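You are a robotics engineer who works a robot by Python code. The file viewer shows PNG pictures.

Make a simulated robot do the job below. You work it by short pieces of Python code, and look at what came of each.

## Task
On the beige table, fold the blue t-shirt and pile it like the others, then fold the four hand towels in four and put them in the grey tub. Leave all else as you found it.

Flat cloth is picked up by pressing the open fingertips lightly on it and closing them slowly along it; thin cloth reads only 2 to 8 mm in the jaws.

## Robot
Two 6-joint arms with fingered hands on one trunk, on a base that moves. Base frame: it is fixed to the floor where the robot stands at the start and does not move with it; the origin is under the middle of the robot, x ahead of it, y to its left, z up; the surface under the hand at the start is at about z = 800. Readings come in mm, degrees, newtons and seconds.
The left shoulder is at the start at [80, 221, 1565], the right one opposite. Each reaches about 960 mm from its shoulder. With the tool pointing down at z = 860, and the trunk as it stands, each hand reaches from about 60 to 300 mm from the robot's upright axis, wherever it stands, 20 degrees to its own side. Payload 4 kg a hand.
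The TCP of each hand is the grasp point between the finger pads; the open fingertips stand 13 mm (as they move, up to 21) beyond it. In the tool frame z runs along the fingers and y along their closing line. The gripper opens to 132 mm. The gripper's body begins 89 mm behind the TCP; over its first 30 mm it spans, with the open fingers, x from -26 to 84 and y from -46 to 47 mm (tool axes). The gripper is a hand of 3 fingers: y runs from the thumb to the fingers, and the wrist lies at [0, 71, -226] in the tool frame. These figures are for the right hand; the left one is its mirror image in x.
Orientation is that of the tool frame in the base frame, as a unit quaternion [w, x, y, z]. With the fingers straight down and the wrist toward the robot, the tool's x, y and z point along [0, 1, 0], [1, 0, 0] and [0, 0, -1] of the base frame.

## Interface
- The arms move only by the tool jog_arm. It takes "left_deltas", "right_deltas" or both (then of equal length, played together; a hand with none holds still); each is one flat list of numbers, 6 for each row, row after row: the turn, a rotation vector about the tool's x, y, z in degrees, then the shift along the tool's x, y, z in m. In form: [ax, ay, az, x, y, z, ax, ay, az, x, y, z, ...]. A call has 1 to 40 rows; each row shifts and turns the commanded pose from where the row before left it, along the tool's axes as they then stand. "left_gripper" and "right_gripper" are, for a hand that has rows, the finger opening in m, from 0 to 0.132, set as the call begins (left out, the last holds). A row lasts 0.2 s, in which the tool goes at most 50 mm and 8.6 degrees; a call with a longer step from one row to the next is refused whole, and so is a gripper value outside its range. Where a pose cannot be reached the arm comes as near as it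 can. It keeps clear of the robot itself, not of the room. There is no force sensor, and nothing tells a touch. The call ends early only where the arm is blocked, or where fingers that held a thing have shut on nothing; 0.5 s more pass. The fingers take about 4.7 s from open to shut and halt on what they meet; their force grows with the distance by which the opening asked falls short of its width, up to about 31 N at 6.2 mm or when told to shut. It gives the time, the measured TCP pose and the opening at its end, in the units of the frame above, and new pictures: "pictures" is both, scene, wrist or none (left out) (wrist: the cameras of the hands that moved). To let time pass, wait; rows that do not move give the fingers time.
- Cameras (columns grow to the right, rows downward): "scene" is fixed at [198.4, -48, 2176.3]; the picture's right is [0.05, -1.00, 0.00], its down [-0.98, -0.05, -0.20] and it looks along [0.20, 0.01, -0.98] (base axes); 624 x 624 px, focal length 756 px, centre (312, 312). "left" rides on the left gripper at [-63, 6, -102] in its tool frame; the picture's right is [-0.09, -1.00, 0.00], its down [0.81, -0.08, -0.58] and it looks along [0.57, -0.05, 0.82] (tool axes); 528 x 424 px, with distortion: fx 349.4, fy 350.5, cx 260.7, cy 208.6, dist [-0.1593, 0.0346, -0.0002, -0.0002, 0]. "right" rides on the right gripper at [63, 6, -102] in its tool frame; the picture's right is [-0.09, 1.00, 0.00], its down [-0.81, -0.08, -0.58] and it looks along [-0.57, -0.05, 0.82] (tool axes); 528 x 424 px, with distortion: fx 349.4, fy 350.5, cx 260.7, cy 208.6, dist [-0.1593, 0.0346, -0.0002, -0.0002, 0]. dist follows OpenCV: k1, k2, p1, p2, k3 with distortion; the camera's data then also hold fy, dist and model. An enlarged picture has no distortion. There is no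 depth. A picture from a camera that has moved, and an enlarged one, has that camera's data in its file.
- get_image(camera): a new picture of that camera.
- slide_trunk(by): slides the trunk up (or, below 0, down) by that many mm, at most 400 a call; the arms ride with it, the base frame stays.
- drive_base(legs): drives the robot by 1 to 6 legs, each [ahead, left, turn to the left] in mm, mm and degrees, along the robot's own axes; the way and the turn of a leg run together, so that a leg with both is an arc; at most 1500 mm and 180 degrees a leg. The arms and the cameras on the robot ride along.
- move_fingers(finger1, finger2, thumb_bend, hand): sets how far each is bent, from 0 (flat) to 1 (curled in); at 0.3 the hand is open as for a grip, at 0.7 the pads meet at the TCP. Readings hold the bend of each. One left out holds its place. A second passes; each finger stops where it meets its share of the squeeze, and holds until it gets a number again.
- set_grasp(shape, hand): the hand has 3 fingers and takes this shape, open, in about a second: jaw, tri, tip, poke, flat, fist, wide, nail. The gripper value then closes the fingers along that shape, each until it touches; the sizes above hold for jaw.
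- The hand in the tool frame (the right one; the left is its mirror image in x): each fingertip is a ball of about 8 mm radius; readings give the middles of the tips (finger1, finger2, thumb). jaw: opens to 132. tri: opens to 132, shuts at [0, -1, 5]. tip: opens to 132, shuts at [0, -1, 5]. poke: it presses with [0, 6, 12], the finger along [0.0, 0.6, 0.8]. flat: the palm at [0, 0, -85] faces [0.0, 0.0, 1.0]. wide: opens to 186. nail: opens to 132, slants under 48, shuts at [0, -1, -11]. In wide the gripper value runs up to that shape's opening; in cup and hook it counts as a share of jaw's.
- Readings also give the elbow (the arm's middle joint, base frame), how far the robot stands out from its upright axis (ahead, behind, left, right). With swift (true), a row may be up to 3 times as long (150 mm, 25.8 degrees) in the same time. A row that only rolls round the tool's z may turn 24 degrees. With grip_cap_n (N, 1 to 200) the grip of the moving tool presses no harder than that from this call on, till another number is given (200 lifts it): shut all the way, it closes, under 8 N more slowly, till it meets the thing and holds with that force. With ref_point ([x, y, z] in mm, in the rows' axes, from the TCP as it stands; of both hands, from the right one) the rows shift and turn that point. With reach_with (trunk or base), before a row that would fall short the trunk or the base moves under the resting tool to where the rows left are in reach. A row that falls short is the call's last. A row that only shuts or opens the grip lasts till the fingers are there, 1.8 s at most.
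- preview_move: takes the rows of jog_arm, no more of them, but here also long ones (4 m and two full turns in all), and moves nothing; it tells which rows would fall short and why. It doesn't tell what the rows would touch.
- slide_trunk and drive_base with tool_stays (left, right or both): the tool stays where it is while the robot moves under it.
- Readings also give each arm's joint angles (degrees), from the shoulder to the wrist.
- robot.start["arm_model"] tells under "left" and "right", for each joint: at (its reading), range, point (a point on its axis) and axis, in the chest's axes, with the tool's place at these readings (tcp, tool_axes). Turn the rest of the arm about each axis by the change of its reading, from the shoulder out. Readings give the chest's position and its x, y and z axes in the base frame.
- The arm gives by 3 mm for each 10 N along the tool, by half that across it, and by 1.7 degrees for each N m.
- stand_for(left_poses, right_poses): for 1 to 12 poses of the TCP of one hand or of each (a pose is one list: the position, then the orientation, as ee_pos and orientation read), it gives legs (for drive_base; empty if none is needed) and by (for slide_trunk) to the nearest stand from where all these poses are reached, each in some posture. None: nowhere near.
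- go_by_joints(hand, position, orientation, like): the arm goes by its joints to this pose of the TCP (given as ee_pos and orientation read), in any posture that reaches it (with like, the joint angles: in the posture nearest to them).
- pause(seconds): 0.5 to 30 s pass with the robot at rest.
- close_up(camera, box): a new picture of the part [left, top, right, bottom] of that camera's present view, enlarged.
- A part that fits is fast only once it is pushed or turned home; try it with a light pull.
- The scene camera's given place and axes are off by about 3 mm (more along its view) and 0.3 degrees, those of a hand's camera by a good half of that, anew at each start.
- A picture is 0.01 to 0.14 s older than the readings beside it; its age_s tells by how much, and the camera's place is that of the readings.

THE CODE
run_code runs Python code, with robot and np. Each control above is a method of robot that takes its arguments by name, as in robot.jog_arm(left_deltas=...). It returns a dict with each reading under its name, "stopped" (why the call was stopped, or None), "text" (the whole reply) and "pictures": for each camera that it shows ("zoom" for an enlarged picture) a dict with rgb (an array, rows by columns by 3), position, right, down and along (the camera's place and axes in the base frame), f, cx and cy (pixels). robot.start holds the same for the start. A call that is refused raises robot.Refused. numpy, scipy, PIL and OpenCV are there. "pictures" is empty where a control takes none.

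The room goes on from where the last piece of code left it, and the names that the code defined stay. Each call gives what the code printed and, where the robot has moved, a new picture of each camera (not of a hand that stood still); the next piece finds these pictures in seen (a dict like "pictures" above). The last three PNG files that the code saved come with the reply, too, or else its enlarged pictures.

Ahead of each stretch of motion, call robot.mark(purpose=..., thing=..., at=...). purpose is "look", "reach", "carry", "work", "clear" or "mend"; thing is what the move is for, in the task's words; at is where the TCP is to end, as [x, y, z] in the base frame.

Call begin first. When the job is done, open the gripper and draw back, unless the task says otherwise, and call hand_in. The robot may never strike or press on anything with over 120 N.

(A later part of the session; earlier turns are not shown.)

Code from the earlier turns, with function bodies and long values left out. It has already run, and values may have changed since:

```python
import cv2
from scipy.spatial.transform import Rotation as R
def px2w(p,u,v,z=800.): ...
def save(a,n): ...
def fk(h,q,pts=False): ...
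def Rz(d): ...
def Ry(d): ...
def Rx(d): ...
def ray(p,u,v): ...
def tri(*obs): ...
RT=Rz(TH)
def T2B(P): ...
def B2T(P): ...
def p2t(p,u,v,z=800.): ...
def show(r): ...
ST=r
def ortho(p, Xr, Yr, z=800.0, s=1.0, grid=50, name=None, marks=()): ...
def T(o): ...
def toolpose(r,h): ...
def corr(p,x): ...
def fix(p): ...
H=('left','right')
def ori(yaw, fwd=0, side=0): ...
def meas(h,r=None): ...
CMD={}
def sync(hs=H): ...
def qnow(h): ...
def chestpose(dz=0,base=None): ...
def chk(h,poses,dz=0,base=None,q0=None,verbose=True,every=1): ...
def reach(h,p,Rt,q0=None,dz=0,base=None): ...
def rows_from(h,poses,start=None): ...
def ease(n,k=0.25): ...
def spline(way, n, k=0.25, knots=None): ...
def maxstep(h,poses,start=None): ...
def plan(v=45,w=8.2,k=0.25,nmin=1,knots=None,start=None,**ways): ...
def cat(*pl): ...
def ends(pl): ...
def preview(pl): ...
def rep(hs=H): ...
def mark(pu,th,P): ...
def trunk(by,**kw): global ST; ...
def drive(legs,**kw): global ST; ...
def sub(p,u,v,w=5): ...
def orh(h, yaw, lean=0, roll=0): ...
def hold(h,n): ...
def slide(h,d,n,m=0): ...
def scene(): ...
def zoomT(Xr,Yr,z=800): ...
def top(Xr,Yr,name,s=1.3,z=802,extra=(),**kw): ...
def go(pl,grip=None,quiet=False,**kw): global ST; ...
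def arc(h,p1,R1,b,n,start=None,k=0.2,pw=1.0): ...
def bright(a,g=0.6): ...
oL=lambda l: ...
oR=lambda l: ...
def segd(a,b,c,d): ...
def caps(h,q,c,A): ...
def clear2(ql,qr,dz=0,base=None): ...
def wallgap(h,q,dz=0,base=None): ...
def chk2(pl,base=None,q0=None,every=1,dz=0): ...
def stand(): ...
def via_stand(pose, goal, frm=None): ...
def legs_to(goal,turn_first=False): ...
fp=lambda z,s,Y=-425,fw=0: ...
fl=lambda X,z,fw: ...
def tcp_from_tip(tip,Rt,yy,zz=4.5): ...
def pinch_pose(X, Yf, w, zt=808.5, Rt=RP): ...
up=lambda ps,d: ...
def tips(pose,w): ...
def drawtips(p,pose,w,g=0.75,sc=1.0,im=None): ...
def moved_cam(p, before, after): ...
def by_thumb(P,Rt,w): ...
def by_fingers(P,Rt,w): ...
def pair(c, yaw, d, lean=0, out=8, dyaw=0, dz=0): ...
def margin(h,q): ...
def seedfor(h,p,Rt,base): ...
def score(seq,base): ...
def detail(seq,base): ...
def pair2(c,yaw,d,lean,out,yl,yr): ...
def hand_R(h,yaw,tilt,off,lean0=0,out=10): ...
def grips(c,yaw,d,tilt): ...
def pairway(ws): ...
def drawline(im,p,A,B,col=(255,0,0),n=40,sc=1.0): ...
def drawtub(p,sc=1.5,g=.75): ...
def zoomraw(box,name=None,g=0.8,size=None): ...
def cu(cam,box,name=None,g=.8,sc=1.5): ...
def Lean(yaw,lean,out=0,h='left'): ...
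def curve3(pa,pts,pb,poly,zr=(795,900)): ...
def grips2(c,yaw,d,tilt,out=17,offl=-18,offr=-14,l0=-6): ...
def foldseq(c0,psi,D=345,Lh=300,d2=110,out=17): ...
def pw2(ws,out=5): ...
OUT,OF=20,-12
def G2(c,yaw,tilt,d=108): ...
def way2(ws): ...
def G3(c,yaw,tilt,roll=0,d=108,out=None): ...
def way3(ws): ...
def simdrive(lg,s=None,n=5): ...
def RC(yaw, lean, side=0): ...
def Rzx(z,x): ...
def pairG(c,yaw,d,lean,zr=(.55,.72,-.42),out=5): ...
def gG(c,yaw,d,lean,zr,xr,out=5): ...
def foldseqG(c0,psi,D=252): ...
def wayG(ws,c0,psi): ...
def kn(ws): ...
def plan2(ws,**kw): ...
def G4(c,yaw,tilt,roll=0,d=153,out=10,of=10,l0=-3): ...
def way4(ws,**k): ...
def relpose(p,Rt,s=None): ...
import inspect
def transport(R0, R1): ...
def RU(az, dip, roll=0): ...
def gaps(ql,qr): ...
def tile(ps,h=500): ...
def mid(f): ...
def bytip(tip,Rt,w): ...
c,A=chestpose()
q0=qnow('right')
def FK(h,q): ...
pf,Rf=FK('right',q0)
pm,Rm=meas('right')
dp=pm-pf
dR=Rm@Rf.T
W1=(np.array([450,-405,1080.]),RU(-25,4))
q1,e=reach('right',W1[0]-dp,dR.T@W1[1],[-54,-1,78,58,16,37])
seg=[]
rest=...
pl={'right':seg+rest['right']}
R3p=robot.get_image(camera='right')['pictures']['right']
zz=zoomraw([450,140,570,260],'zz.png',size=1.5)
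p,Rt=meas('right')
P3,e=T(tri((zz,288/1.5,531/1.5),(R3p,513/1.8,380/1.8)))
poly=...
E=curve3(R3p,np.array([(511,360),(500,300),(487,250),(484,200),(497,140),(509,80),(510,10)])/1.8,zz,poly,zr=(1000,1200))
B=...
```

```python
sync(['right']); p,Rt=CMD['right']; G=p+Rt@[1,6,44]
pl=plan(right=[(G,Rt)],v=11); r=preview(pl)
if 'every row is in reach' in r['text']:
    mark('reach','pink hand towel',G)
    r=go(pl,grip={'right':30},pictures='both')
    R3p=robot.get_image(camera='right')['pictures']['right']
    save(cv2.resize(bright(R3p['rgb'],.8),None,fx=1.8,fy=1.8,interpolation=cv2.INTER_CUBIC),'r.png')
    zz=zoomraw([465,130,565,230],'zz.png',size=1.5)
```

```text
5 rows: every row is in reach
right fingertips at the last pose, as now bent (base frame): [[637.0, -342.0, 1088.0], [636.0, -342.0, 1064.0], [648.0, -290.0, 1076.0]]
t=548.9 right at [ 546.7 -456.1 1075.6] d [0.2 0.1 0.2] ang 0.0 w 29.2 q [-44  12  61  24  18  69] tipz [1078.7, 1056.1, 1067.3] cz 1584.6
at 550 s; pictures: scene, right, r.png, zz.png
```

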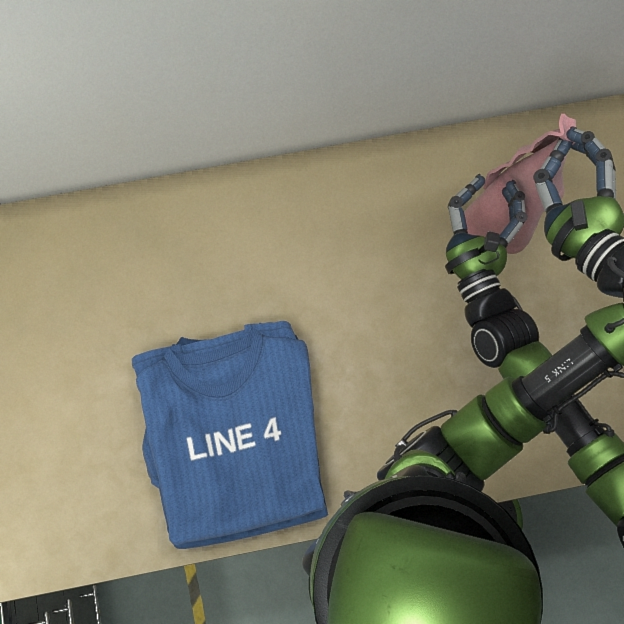

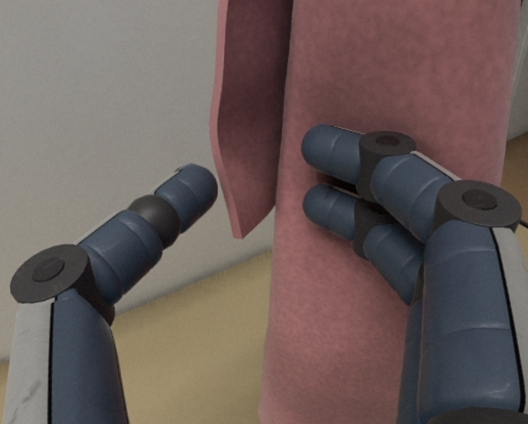

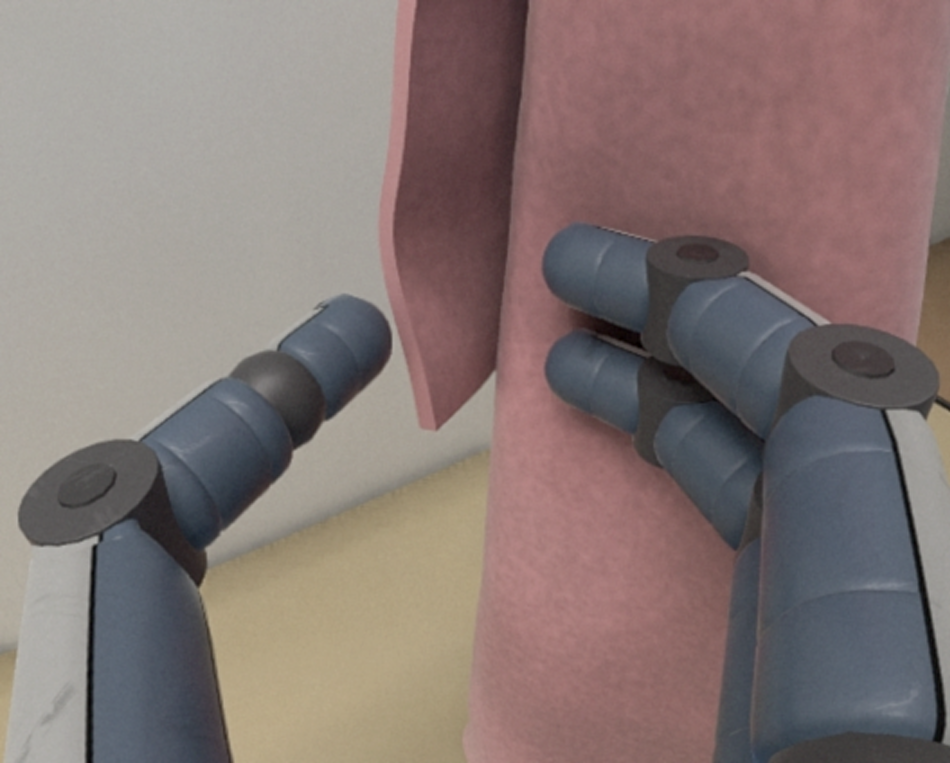

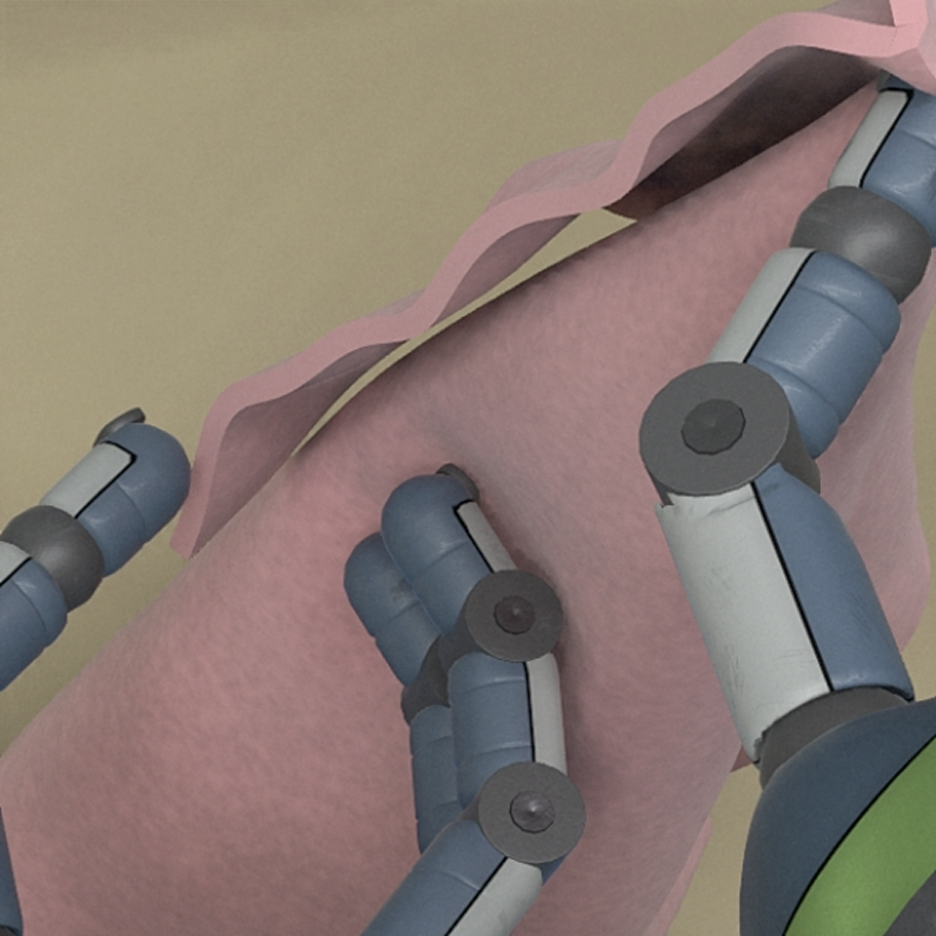

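```python
p,Rt=meas('right')
P3,e=T(tri((zz,180/1.5,552/1.5),(R3p,428/1.8,430/1.8))); print(P3,e,'tool',(Rt.T@(P3-p)).round(1))
poly=np.array([(180,552),(200,470),(222,405),(255,385),(300,365),(350,335),(420,315),(450,265),(490,220),(550,200),(615,185),(650,120)])/1.5
E=curve3(R3p,np.array([(418,390),(402,330),(390,270),(385,215),(393,150),(398,80),(405,10)])/1.8,zz,poly,zr=(1030,1200))
print(((E-p)@Rt).round(1))
for px in ((450,415),(470,395),(495,372)):
    o,d=ray(R3p,px[0]/1.8,px[1]/1.8); d=Rt.T@RT.T@d; o=Rt.T@(B2T(o)-p); print('bottom edge',[(o+d*(x-o[0])/d[0]).round().astype(int).tolist() for x in (-22,-30,-38)])
for px in ((497,350),(510,200)):
    o,d=ray(R3p,px[0]/1.8,px[1]/1.8); d=Rt.T@RT.T@d; o=Rt.T@(B2T(o)-p); print('lobe sil',[(o+d*(z-o[2])/d[2]).round().astype(int).tolist() for z in (10,25,40)])
for px in ((190,560),(300,455),(420,335)):
    print('lobe',px,[(Rt.T@(B2T(px2w(zz,px[0]/1.5,px[1]/1.5,z))-p)).round().astype(int).tolist() for z in (1000,1040,1080,1120)])
```

```text
[ 555.8 -448.7 1049.1] [0.5, 0.5] tool [-26.3 -10.9   5.6]
[ 556.  -447.6 1060.5] res 0.5
[ 560.7 -447.9 1073. ] res 0.3
[ 564.3 -448.8 1085. ] res 0.2
[ 564.2 -449.7 1096.5] res 1.2
[ 561.8 -452.4 1109. ] res 1.9
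[ 560.2 -454.6 1121. ] res 1.6
[ 557.9 -456.6 1132. ] res 0.7
[[-14.9 -11.9   4.9]
 [ -2.2 -13.7   8.7]
 [  9.9 -14.6  11.9]
 [ 21.4 -13.7  11.8]
 [ 33.8 -10.2  10.5]
 [ 45.8  -7.4   9.7]
 [ 56.7  -4.6   8.1]]
bottom edge [[-22, -6, 5], [-30, -7, 15], [-38, -8, 25]]
bottom edge [[-22, -2, 11], [-30, -2, 22], [-38, -3, 33]]
bottom edge [[-22, 4, 20], [-30, 4, 31], [-38, 4, 43]]
lobe sil [[-10, 5, 10], [-19, 5, 25], [-29, 5, 40]]
lobe sil [[23, 10, 10], [17, 10, 25], [12, 11, 40]]
lobe (190, 560) [[-75, -2, 28], [-35, -7, 9], [4, -12, -10], [43, -17, -29]]
lobe (300, 455) [[-74, 11, 53], [-34, 6, 33], [5, 1, 13], [44, -5, -6]]
lobe (420, 335) [[-73, 26, 81], [-33, 20, 60], [6, 14, 40], [45, 9, 19]]
at 550 s; pictures: none, as the robot has not moved
```

```python
sync(['right']); G=np.array([553.5,-449,1075.]); Rt=RU(-50,0)
pl=plan(right=[(G,Rt)],v=10,w=5); chk2(pl,every=2); r=preview(pl)
if 'every row is in reach' in r['text']:
    mark('reach','pink hand towel',G)
    r=go(cat(pl,{'right':[pl['right'][-1]]*2}),grip={'right':24},pictures='both')
    R3p=robot.get_image(camera='right')['pictures']['right']
    save(cv2.resize(bright(R3p['rgb'],.8),None,fx=1.8,fy=1.8,interpolation=cv2.INTER_CUBIC),'r.png')
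    zz=zoomraw([455,130,555,230],'zz.png',size=1.5)
```

```text
0 [547, -455, 1076] e0 [-45, 14, 58, 32, 20, 61] wall208 gap 52
2 [550, -453, 1075] e0 [-49, 19, 49, 49, 31, 46] wall205 gap 26
4 [553, -450, 1075] e0 [-51, 28, 33, 55, 43, 44] wall202 gap -19
5 [554, -449, 1075] e0 [-52, 33, 25, 55, 48, 46] wall201 gap -38
6 rows: every row is in reach
right fingertips at the last pose, as now bent (base frame): [[633.0, -328.0, 1087.0], [634.0, -327.0, 1063.0], [660.0, -290.0, 1076.0]]
t=552.5 right at [ 553.2 -448.4 1075.6] d [-0.3  0.6  0.6] ang 0.3 w 7.0 q [-52  31  28  56  48  44] tipz [1079.6, 1054.9, 1067.6] cz 1584.6
at 553 s; pictures: scene, right, r.png, zz.png
```

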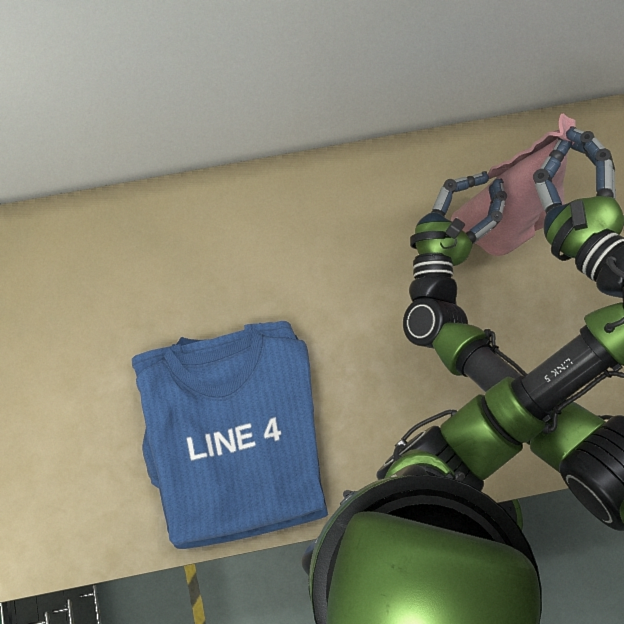

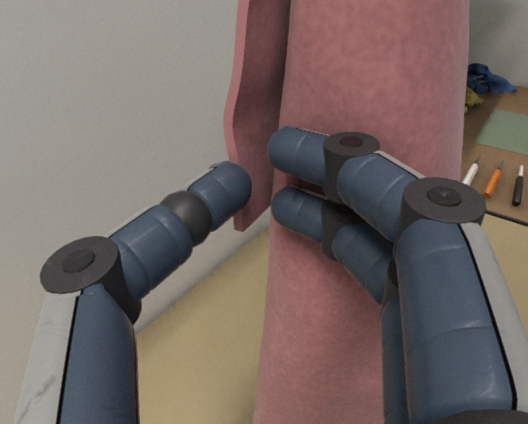

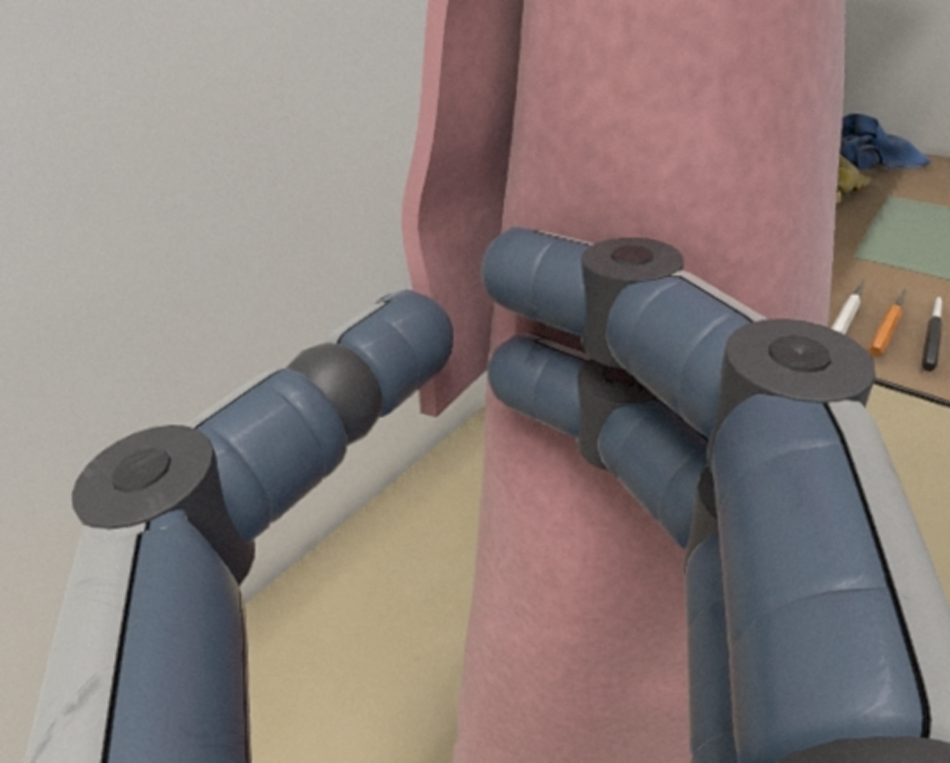

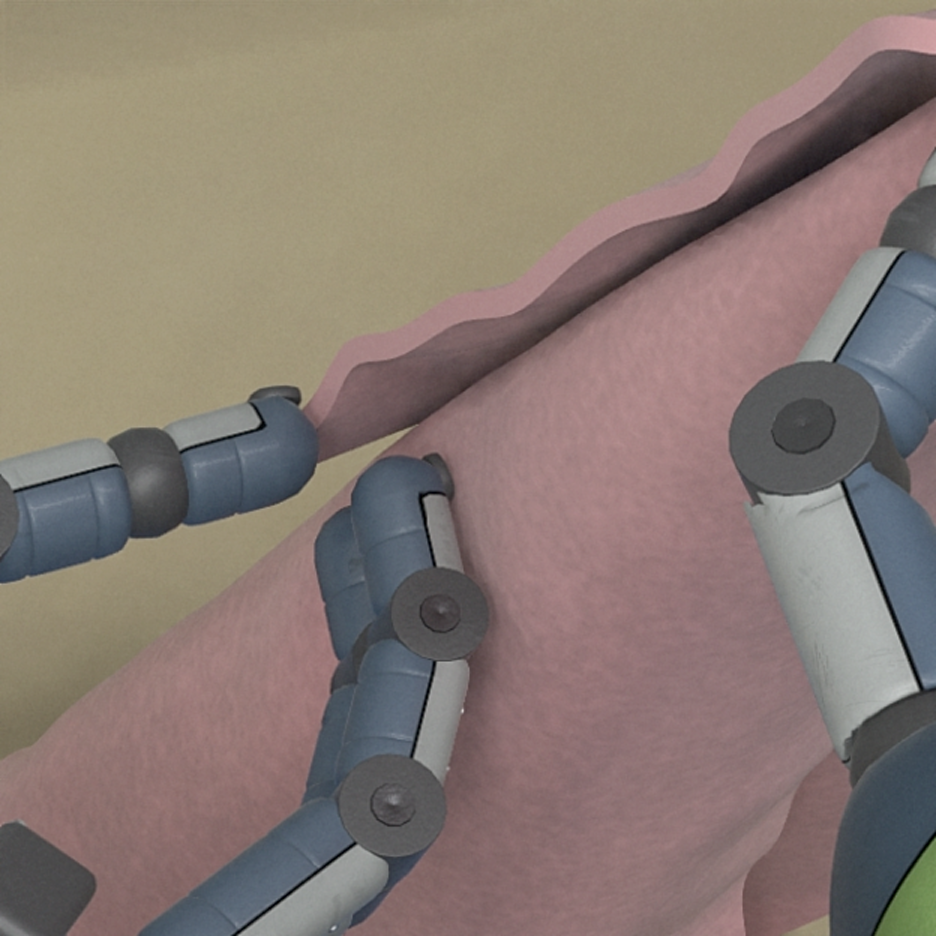

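```python
print(ST['text']); print(gaps(qnow('left'),qnow('right')))
c,A=chestpose()
for h in H: print(h,[(c+A@p).round().astype(int).tolist() for p in fk(h,qnow(h),True)[2]])
p,Rt=meas('right')
poly=np.array([(290,470),(315,410),(350,352),(400,342),(450,310),(520,298),(580,240),(640,205),(710,190),(750,125)])/1.5
E=curve3(R3p,np.array([(417,270),(410,215),(422,150),(432,80),(437,10)])/1.8,zz,poly,zr=(1060,1200))
print(((E-p)@Rt).round(1))
o,d=ray(R3p,428/1.8,414/1.8); d=Rt.T@RT.T@d; o=Rt.T@(B2T(o)-p); print('corner',[(o+d*(x-o[0])/d[0]).round().astype(int).tolist() for x in (-22,-26,-30)])
zz2=zoomraw([470,330,624,530],'z.png',size=1.3)
```

```text
t: 552.5
left_ee_pos: [616.2, -359.7, 1290.8]
left_orientation: [0.139, 0.738, 0.208, 0.627]
left_width: 0.0
left_shape: jaw
left_bend: [0.71, 0.71, 0.7]
left_fingertips: [[-12.7, 4.7, 5.1], [12.8, 5.1, 5.0], [-0.1, -5.5, 3.2]]
left_joint angles: [-37.2, 9.5, 0.0, 111.4, -67.9, -103.2, -12.4]
left_elbow: [193.0, -200.1, 1221.0]
right_ee_pos: [642.9, -306.3, 1075.6]
right_orientation: [0.221, 0.671, -0.224, 0.672]
right_width: 7.0
right_shape: jaw
right_bend: [0.68, 0.68, 0.68]
right_fingertips: [[12.0, 11.0, 5.9], [-12.6, 11.9, 5.1], [-0.1, -11.9, 4.0]]
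right_joint angles: [-52.5, 31.2, 0.0, 28.1, 56.4, 47.6, 44.5]
right_elbow: [211.0, -410.0, 1284.0]
right joints allow a turn about the tool's z of: [0.0, -30.0]
trunk travel left (down, up): [-837.0, 3.0]
robot x, y, heading: [6.5, -328.1, -11.3]
stands out: [640.0, 290.0, 320.0, 320.0]
chest position: [9.0, -326.9, 1584.6]
chest axes: [[0.9809, -0.1945, -0.0021], [0.1945, 0.9809, -0.0005], [0.0022, 0.0001, 1.0]]
[(-34, 1, 1), (-21, 2, 1)]
left [[92, -151, 1688], [92, -151, 1585], [139, -239, 1221], [193, -339, 1245], [286, -515, 1365], [342, -485, 1335]]
right [[-93, -552, 1688], [-93, -553, 1585], [108, -447, 1284], [174, -412, 1195], [351, -319, 1077], [420, -332, 1078]]
[ 568.9 -452.3 1084.5] res 0.3
[ 559.7 -444.3 1100.5] res 0.3
[ 567.7 -457.1 1107.5] res 0.8
[ 564.1 -458.3 1120. ] res 1.1
[ 560.6 -457.8 1131.5] res 4.2
[[ 8.9 -9.6 13. ]
 [24.9 -7.7  1. ]
 [31.9 -5.7 15.9]
 [44.4 -2.2 14.6]
 [55.9  0.1 11.9]]
corner [[-22, -11, 6], [-26, -12, 11], [-30, -13, 16]]
at 553 s; pictures: z.png
```

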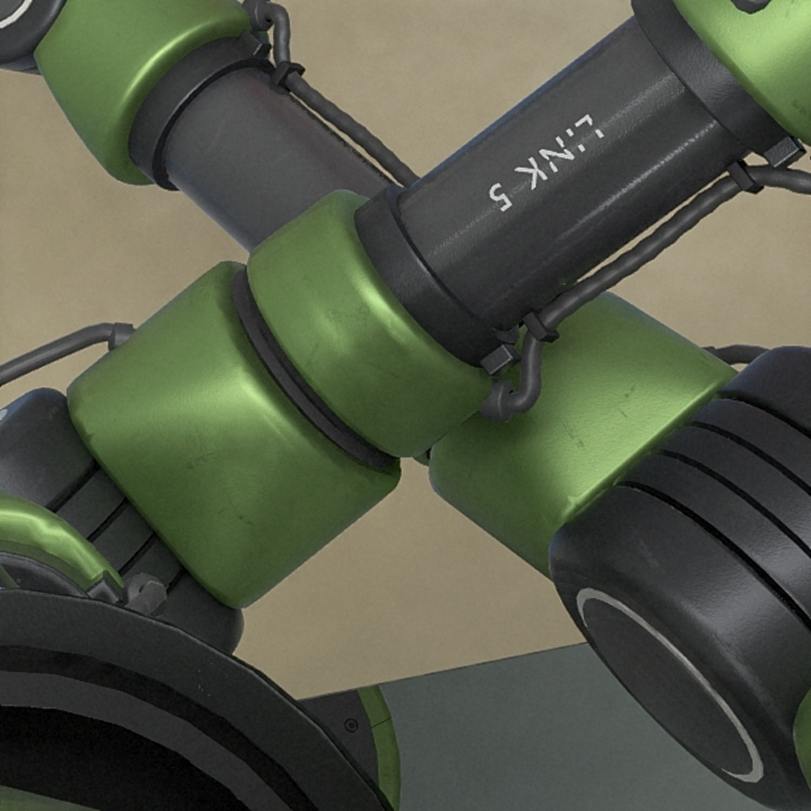

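```python
sync(); p,Rt=CMD['right']; tip0=p+Rt@[0,11.5,5]; print(tip0.round(1))
tip1=np.array([536,-466,1076.]); N=20; rows=[]
for i in range(1,N+1):
    w=min(118,7+5.6*i); f=ease(N,.2)[i-1]; Ri=RU(-50+25*f,0)
    rows.append((tip0+(tip1-tip0)*f-Ri@[0,8+w/2,5],Ri))
pl={'right':rows}; chk2(pl,every=3); r=preview(pl)
```

```text
[ 547.6 -459.6 1075.5]
0 [555, -447, 1076] e0 [-52, 33, 25, 55, 47, 46] wall200 gap -38
3 [559, -441, 1076] e0 [-52, 30, 31, 52, 43, 46] wall196 gap -25
6 [561, -435, 1076] e0 [-51, 26, 36, 49, 38, 48] wall194 gap -10
9 [562, -428, 1076] e0 [-50, 24, 41, 45, 34, 51] wall193 gap 3
12 [562, -421, 1076] e0 [-49, 22, 44, 38, 30, 55] wall193 gap 15
15 [561, -413, 1076] e0 [-49, 20, 47, 31, 26, 62] wall194 gap 26
18 [560, -405, 1076] e0 [-48, 18, 49, 23, 24, 69] wall195 gap 33
19 [560, -403, 1076] e0 [-48, 18, 50, 21, 24, 70] wall195 gap 33
20 rows: every row is in reach
right fingertips at the last pose, as now bent (base frame): [[641.0, -273.0, 1087.0], [641.0, -273.0, 1063.0], [645.0, -250.0, 1075.0]]
at 553 s; pictures: scene
```

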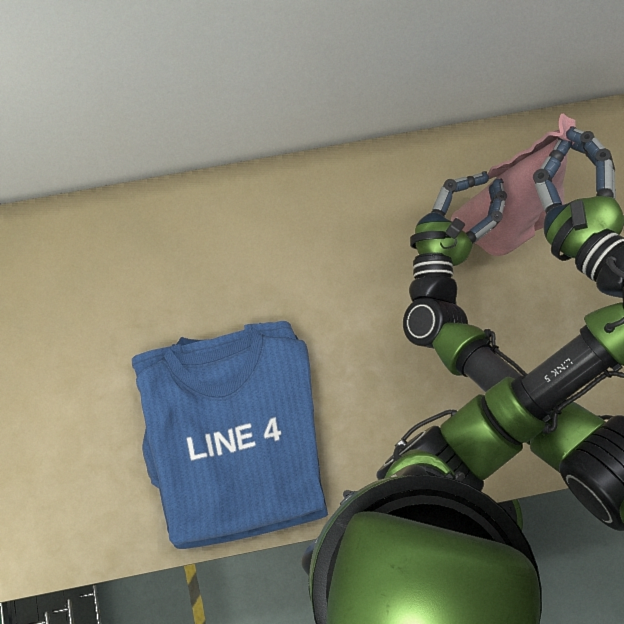

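```python
rows=[]
for i in range(1,N+1):
    w=min(118,7+5.8*(i-1)); f=np.sin(np.pi/2*i/N); Ri=RU(-50+25*f,0)
    rows.append((tip0+(tip1-tip0)*f-Ri@[0,8+w/2,5],Ri))
pl={'right':rows}; Q,E_=chk('right',rows,verbose=False); print([gaps(qnow('left'),q)[0][0] for q in Q]); r=preview(pl)
if 'every row is in reach' in r['text']:
    mark('mend','pink hand towel',rows[-1][0])
    r=go(pl,grip={'right':118},pictures='both')
    R3p=robot.get_image(camera='right')['pictures']['right']
    save(cv2.resize(bright(R3p['rgb'],.8),None,fx=1.8,fy=1.8,interpolation=cv2.INTER_CUBIC),'r.png')
    zz=zoomraw([440,130,560,250],'zz.png',size=1.5)
```

```text
[-22, -14, -6, 1, 7, 13, 18, 22, 26, 30, 33, 35, 37, 38, 39, 39, 39, 38, 36, 33]
20 rows: every row is in reach
right fingertips at the last pose, as now bent (base frame): [[641.0, -273.0, 1088.0], [641.0, -273.0, 1064.0], [645.0, -251.0, 1076.0]]
t=557.5 right at [ 559.5 -404.4 1075.5] d [-0.1 -0.8 -0.5] ang 0.1 w 119.0 q [-48  17  51  22  23  69] tipz [1079.6, 1054.7, 1067.2] cz 1584.6
at 558 s; pictures: scene, right, r.png, zz.png
```

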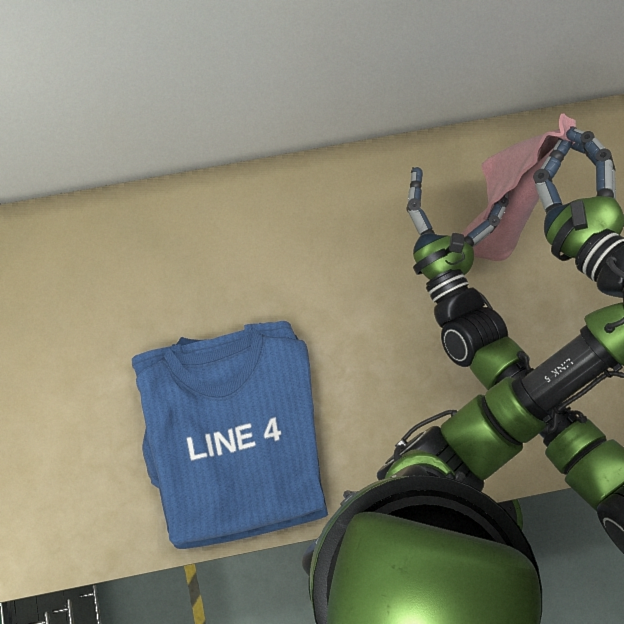

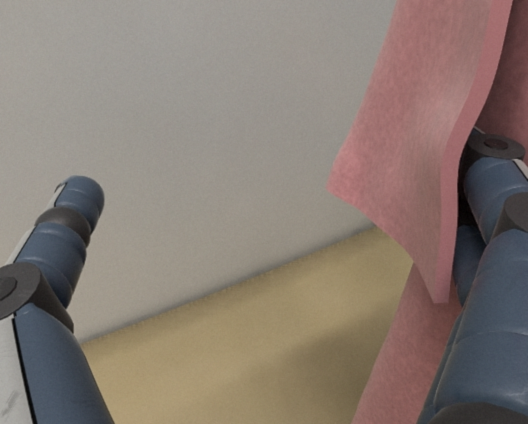

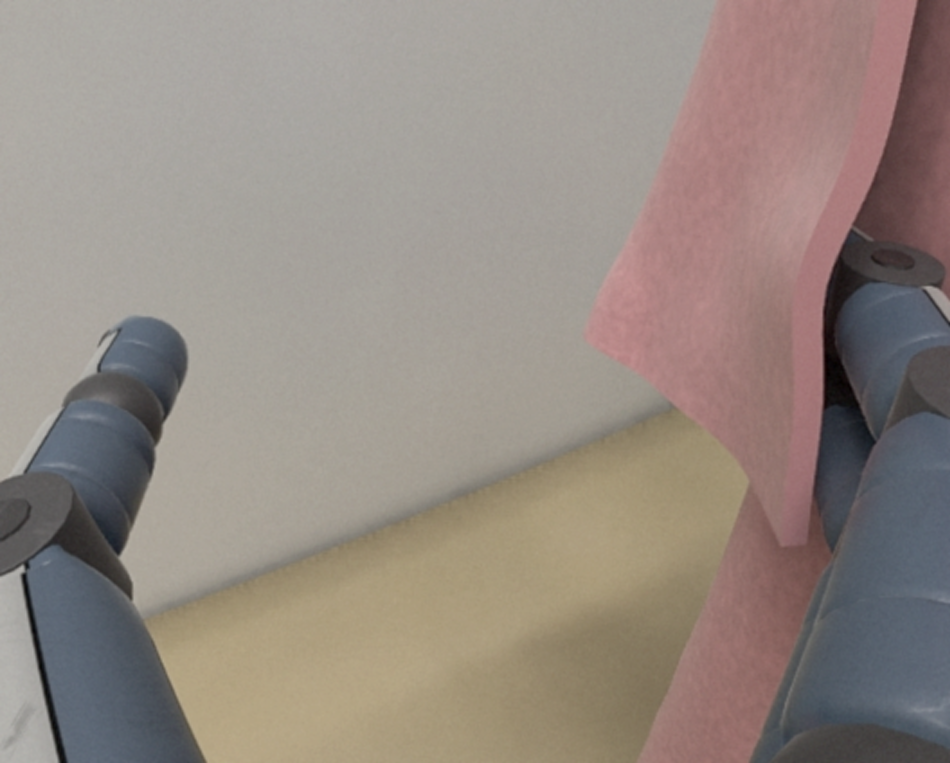

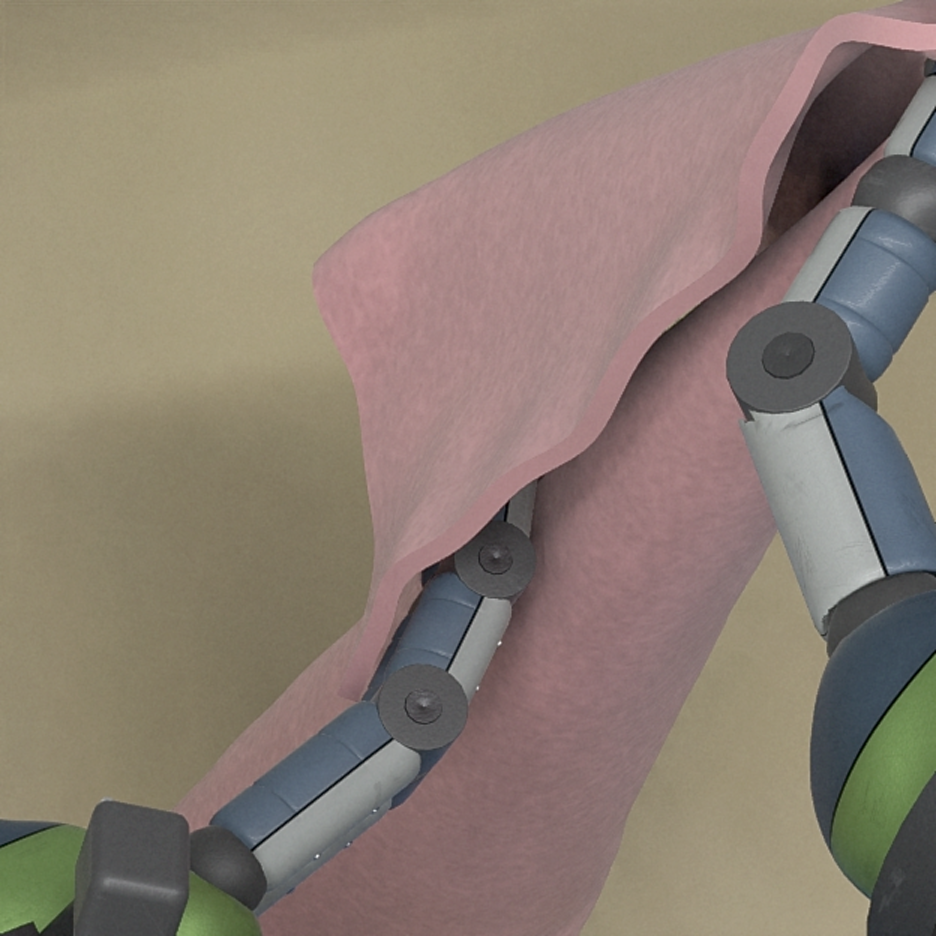

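```python
p,Rt=meas('right')
P3,e=T(tri((zz,350/1.5,697/1.5),(R3p,794/1.8,546/1.8))); print(P3,e,'tool',(Rt.T@(P3-p)).round(1))
poly=np.array([(350,697),(378,630),(405,570),(450,540),(510,480),(575,440),(610,390),(650,325),(745,255),(755,160),(830,35)])/1.5
E=curve3(R3p,np.array([(800,480),(807,400),(808,320),(822,245),(858,165),(880,90),(895,15)])/1.8,zz,poly,zr=(1030,1200))
print(((E-p)@Rt).round(1)); print(ST['right_fingertips'],ST['right_bend'])
```

```text
[ 505.4 -438.1 1051. ] [0.8, 0.8] tool [-24.4  53.5 -34.8]
[ 506.2 -436.2 1066.5] res 0.1
[ 509.3 -436.9 1080. ] res 0.2
[ 544.5 -484.3 1061. ] res 0.4
[ 556.5 -500.9 1071.5] res 0.1
[ 539.4 -482.7 1099.5] res 0.5
[ 503.5 -428.3 1125.5] res 0.2
[ 520.  -454.8 1130. ] res 0.3
[[ -8.9  51.5 -34.8]
 [  4.6  50.8 -31.7]
 [-14.5  78.7  20.3]
 [ -4.   88.8  38.2]
 [ 24.   79.5  15.1]
 [ 50.1  45.5 -40.5]
 [ 54.5  62.4 -14.4]]
[[12.1, 66.3, 5.7], [-12.8, 67.3, 6.5], [-0.3, -67.5, 4.1]] [0.35, 0.34, 0.34]
at 558 s; pictures: none, as the robot has not moved
```

```python
sync(['right']); p,Rt=CMD['right']
pl={'right':slide('right',Rt@[2,27,-14],14)}; r=preview(pl)
if 'every row is in reach' in r['text']:
    mark('reach','pink hand towel',pl['right'][-1][0])
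    r=go(pl,grip={'right':40},pictures='both')
    R3p=robot.get_image(camera='right')['pictures']['right']
    save(cv2.resize(bright(R3p['rgb'],.8),None,fx=1.8,fy=1.8,interpolation=cv2.INTER_CUBIC),'r.png')
    zz=zoomraw([440,130,560,250],'zz.png',size=1.5)
```

```text
14 rows: every row is in reach
right fingertips at the last pose, as now bent (base frame): [[612.0, -351.0, 1089.0], [612.0, -352.0, 1065.0], [637.0, -219.0, 1077.0]]
t=564.7 right at [ 535.4 -422.8 1077.1] d [ 0.   0.1 -0.4] ang 0.1 w 39.8 q [-47  11  60  23  20  69] tipz [1081.4, 1057.1, 1069.4] cz 1584.6
at 565 s; pictures: scene, right, r.png, zz.png
```

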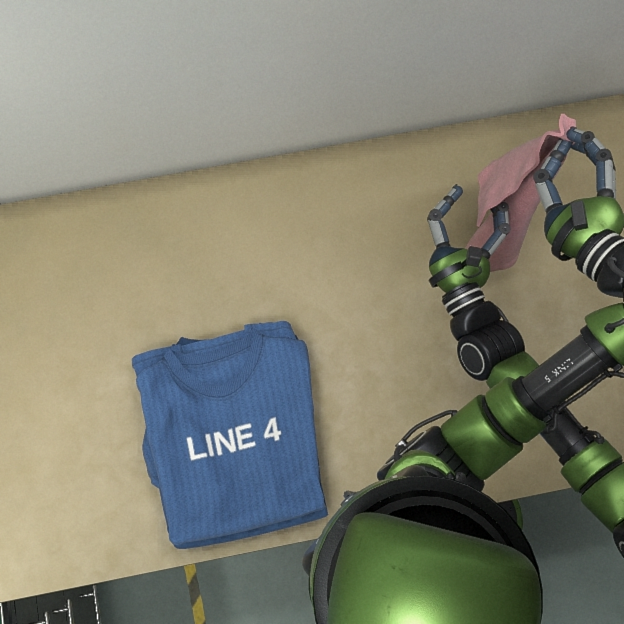

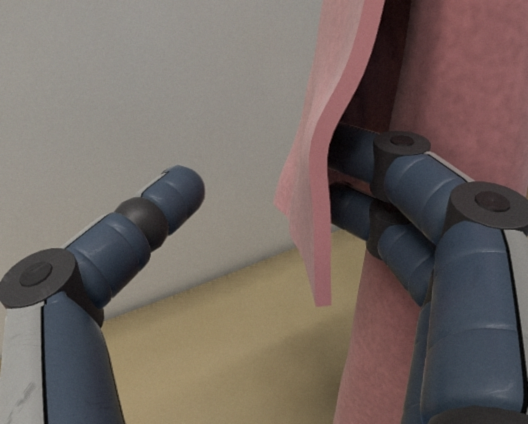

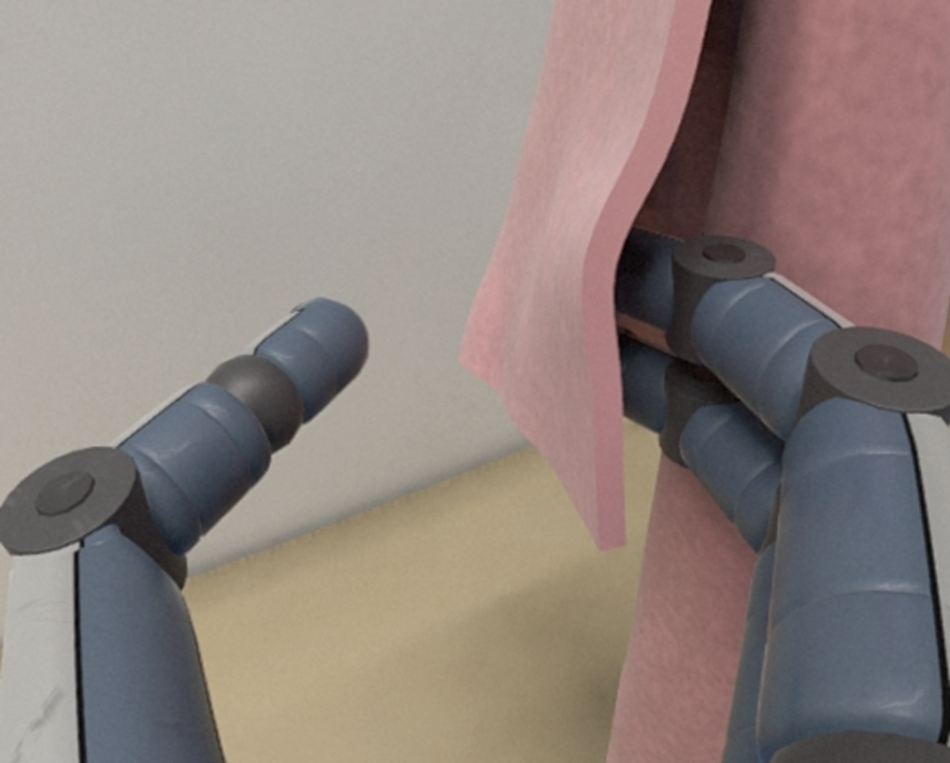

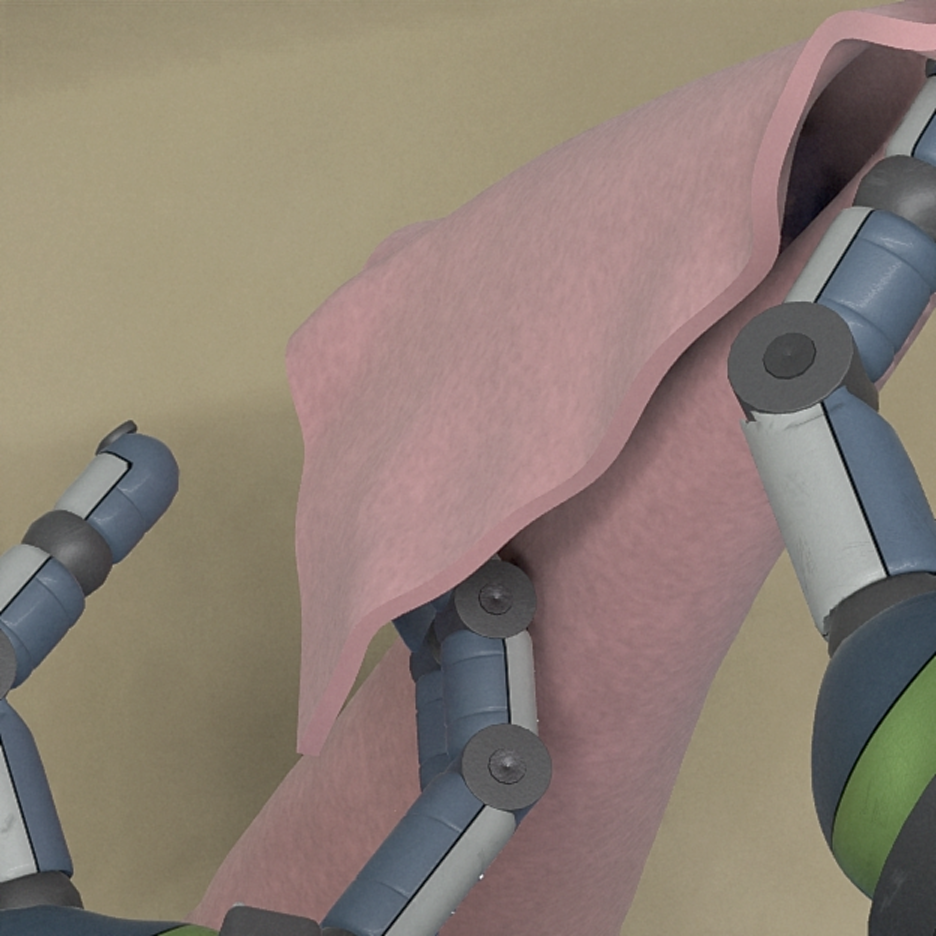

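```python
sync(['right']); p,Rt=CMD['right']
pl={'right':slide('right',Rt@[3,14,-18],5,5)}; r=preview(pl)
if 'every row is in reach' in r['text']:
    mark('reach','pink hand towel',pl['right'][-1][0])
    r=go(pl,grip={'right':0},pictures='both'); print(ST['right_bend'],ST['right_fingertips'])
    R3p=robot.get_image(camera='right')['pictures']['right']
    save(cv2.resize(bright(R3p['rgb'],.8),None,fx=1.8,fy=1.8,interpolation=cv2.INTER_CUBIC),'r.png')
    zz=zoomraw([440,130,560,250],'zz.png',size=1.5)
```

```text
10 rows: every row is in reach
right fingertips at the last pose, as now bent (base frame): [[599.0, -323.0, 1092.0], [599.0, -323.0, 1068.0], [609.0, -267.0, 1080.0]]
t=570.9 right at [ 513.5 -427.6 1079.7] d [ 0.3  0.3 -0.4] ang 0.1 w 0.0 q [-48   7  66  26  19  65] tipz [1083.7, 1060.2, 1071.1] cz 1584.6
[0.72, 0.71, 0.7] [[12.0, 3.2, 5.5], [-11.5, 4.2, 5.2], [-0.6, -7.0, 3.6]]
at 572 s; pictures: scene, right, r.png, zz.png
```

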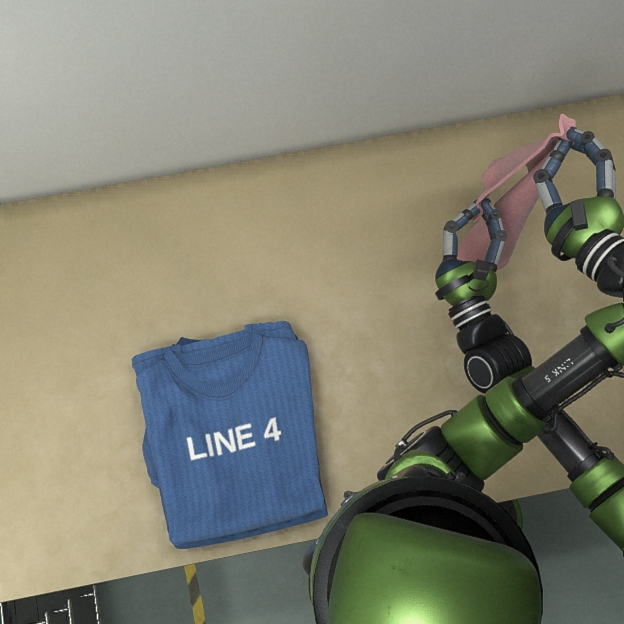

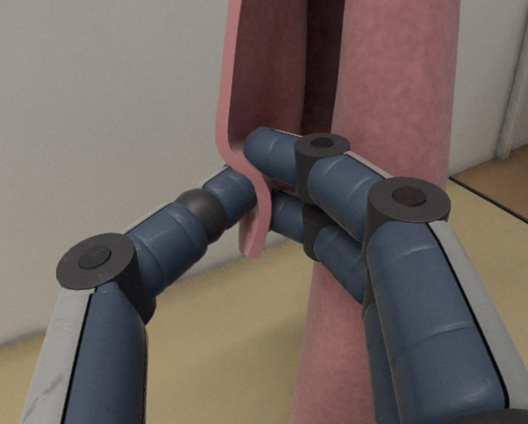

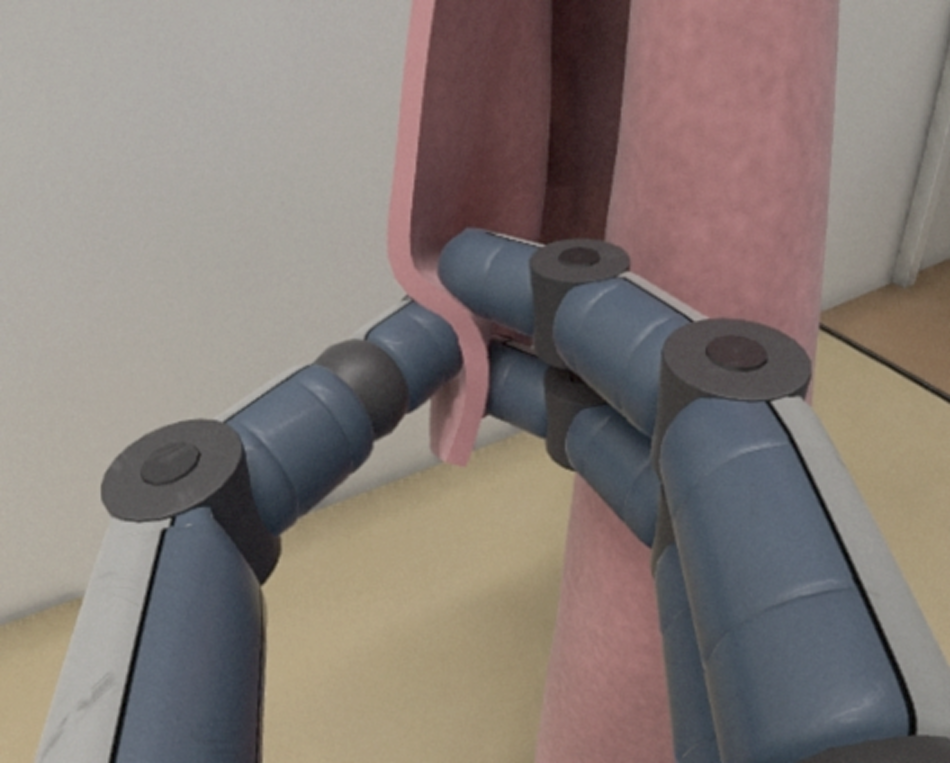

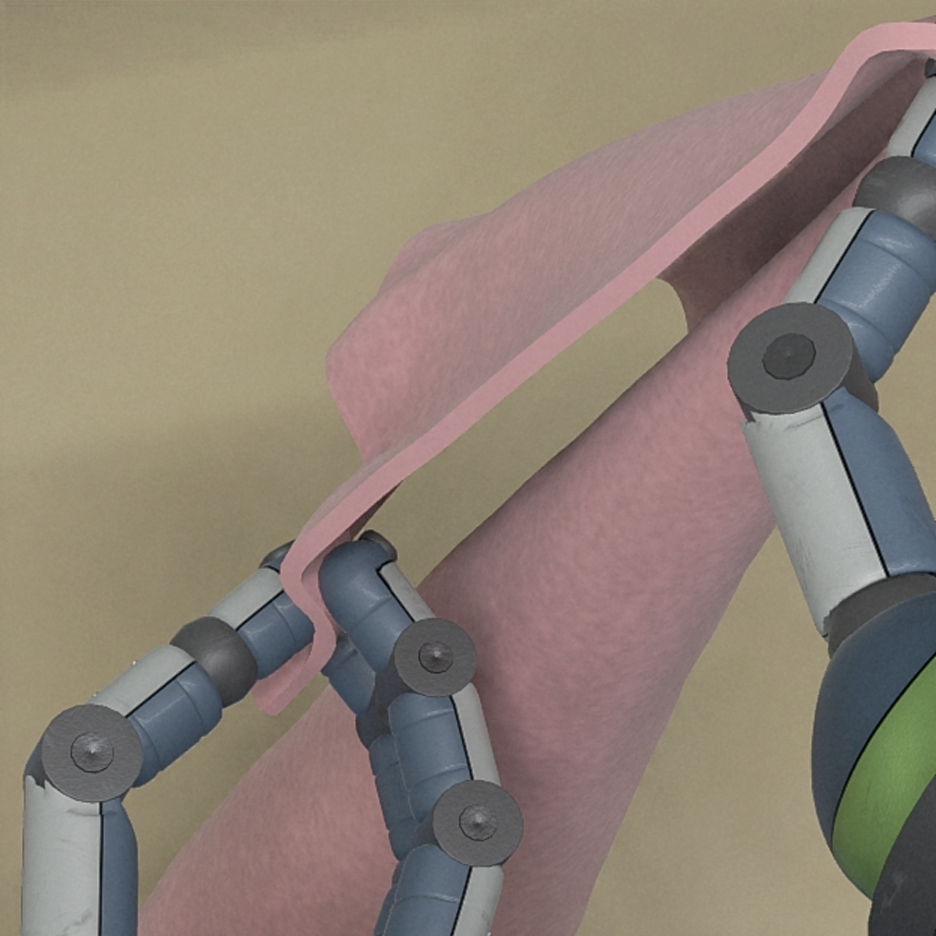

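```python
p,Rt=meas('right')
P3,e=T(tri((zz,268/1.5,710/1.5),(R3p,455/1.8,464/1.8))); print(P3,e,'tool',(Rt.T@(P3-p)).round(1),'d',np.linalg.norm(p-meas('left')[0]))
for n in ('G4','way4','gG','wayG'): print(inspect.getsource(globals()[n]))
print(OUT,OF)
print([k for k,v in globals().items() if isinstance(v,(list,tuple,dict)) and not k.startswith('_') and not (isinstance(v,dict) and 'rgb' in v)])
```

```text
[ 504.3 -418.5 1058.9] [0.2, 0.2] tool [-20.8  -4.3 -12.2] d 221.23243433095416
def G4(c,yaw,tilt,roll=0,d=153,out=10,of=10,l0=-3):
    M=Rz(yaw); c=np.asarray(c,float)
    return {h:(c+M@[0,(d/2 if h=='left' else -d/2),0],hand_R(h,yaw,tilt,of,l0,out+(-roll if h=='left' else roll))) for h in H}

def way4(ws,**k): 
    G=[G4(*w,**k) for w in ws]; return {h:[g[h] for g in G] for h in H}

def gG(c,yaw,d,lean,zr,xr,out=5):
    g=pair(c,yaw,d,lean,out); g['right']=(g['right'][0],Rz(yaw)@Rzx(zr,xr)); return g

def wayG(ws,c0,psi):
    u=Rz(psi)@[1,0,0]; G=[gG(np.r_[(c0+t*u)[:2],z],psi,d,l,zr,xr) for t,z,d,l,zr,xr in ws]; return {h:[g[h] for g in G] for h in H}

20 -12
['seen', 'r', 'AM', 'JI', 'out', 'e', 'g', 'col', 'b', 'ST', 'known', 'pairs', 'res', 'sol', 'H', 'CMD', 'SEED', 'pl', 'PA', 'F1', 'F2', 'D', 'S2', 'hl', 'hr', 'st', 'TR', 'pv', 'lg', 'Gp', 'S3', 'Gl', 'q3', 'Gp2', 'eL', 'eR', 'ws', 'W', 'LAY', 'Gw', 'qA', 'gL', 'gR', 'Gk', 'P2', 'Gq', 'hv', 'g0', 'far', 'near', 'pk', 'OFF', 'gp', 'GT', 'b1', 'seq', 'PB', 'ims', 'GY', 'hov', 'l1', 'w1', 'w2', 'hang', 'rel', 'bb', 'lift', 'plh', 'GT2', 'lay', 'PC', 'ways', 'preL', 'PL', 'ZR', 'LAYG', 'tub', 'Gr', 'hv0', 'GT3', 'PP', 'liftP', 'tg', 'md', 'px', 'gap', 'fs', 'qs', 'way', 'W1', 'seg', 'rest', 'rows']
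at 572 s; pictures: none, as the robot has not moved
```

```python
def brief(v,d=0):
    if isinstance(v,np.ndarray): return v.round(0).tolist() if v.ndim==1 else 'z'+str(v[:,2].round(2).tolist())
    if isinstance(v,dict): return {k:brief(x) for k,x in v.items()}
    if isinstance(v,(list,tuple)): return [brief(x) for x in v[:9]]
    return round(float(v),2) if isinstance(v,(float,np.floating)) else v
for k in ('LAYG','ZR','GT3','tub','Gr','hv0','lift','lay','hang'): print(k,str(brief(globals()[k]))[:1300]); print()
```

```text
LAYG [[0, 1215, 64, [0.64, 0.68, -0.36], [0, 0, 1]], [45, 1145, 58, [0.58, 0.72, -0.38], [0.2, 0, 1]], [145, 1065, 50, [0.5, 0.76, -0.42], [0.4, 0, 1]], [270, 1005, 45, [0.45, 0.76, -0.46], [0.35, 0, 1]], [200, 985, 43, [0.42, 0.74, -0.52], [-0.1, 0, 1]], [100, 925, 40, [0.3, 0.7, -0.65], [-0.7, 0, 0.7]], [15, 828, 36, [0.15, 0.6, -0.79], [-1, 0, 0.15]]]

ZR [0.66, 0.66, -0.36]

GT3 [-52, 78, 56]

tub [[[400, 560, 1085], 88, 62, 0, 147, 12], [[420, 745, 1060], 90, 62, 0, 147, 12], [[420, 765, 985], 90, 60, 0, 147, 12], [[420, 700, 958], 90, 52, 0, 147, 12], [[420, 635, 912], 90, 37, 0, 147, 12], [[420, 580, 872], 90, 24, 0, 147, 12]]

Gr [-22, -385, 20, 1502.0]

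hv0 {'left': [[353.0, -438.0, 872.0], 'z[0.28, 0.13, -0.95]'], 'right': [[485.0, -515.0, 872.0], 'z[-0.04, 0.25, -0.97]']}

lift [[[486.0, -374.0, 875.0], 69, 19, -3, 146, 12], [[484.0, -372.0, 960.0], 60, 41, -4, 146, 12], [[484.0, -364.0, 1078.0], 50, 63, -2, 147, 12]]

lay [[[440, 520, 1122], 1, 65, 0, 107], [[492, 612, 1112], 0, 63, 0, 107], [[503, 621, 1065], 0, 59, 1, 107], [[486, 621, 1015], 0, 54, 2, 107], [[414, 621, 925], 0, 41, 3, 107], [[341, 621, 859], 0, 26, 4, 107]]

hang {'left': [[450.0, 405.0, 1188.0], 'z[0.9, 0.27, -0.34]'], 'right': [[540.0, 185.0, 1188.0], 'z[0.36, 0.86, -0.36]']}
at 572 s; pictures: none, as the robot has not moved
```

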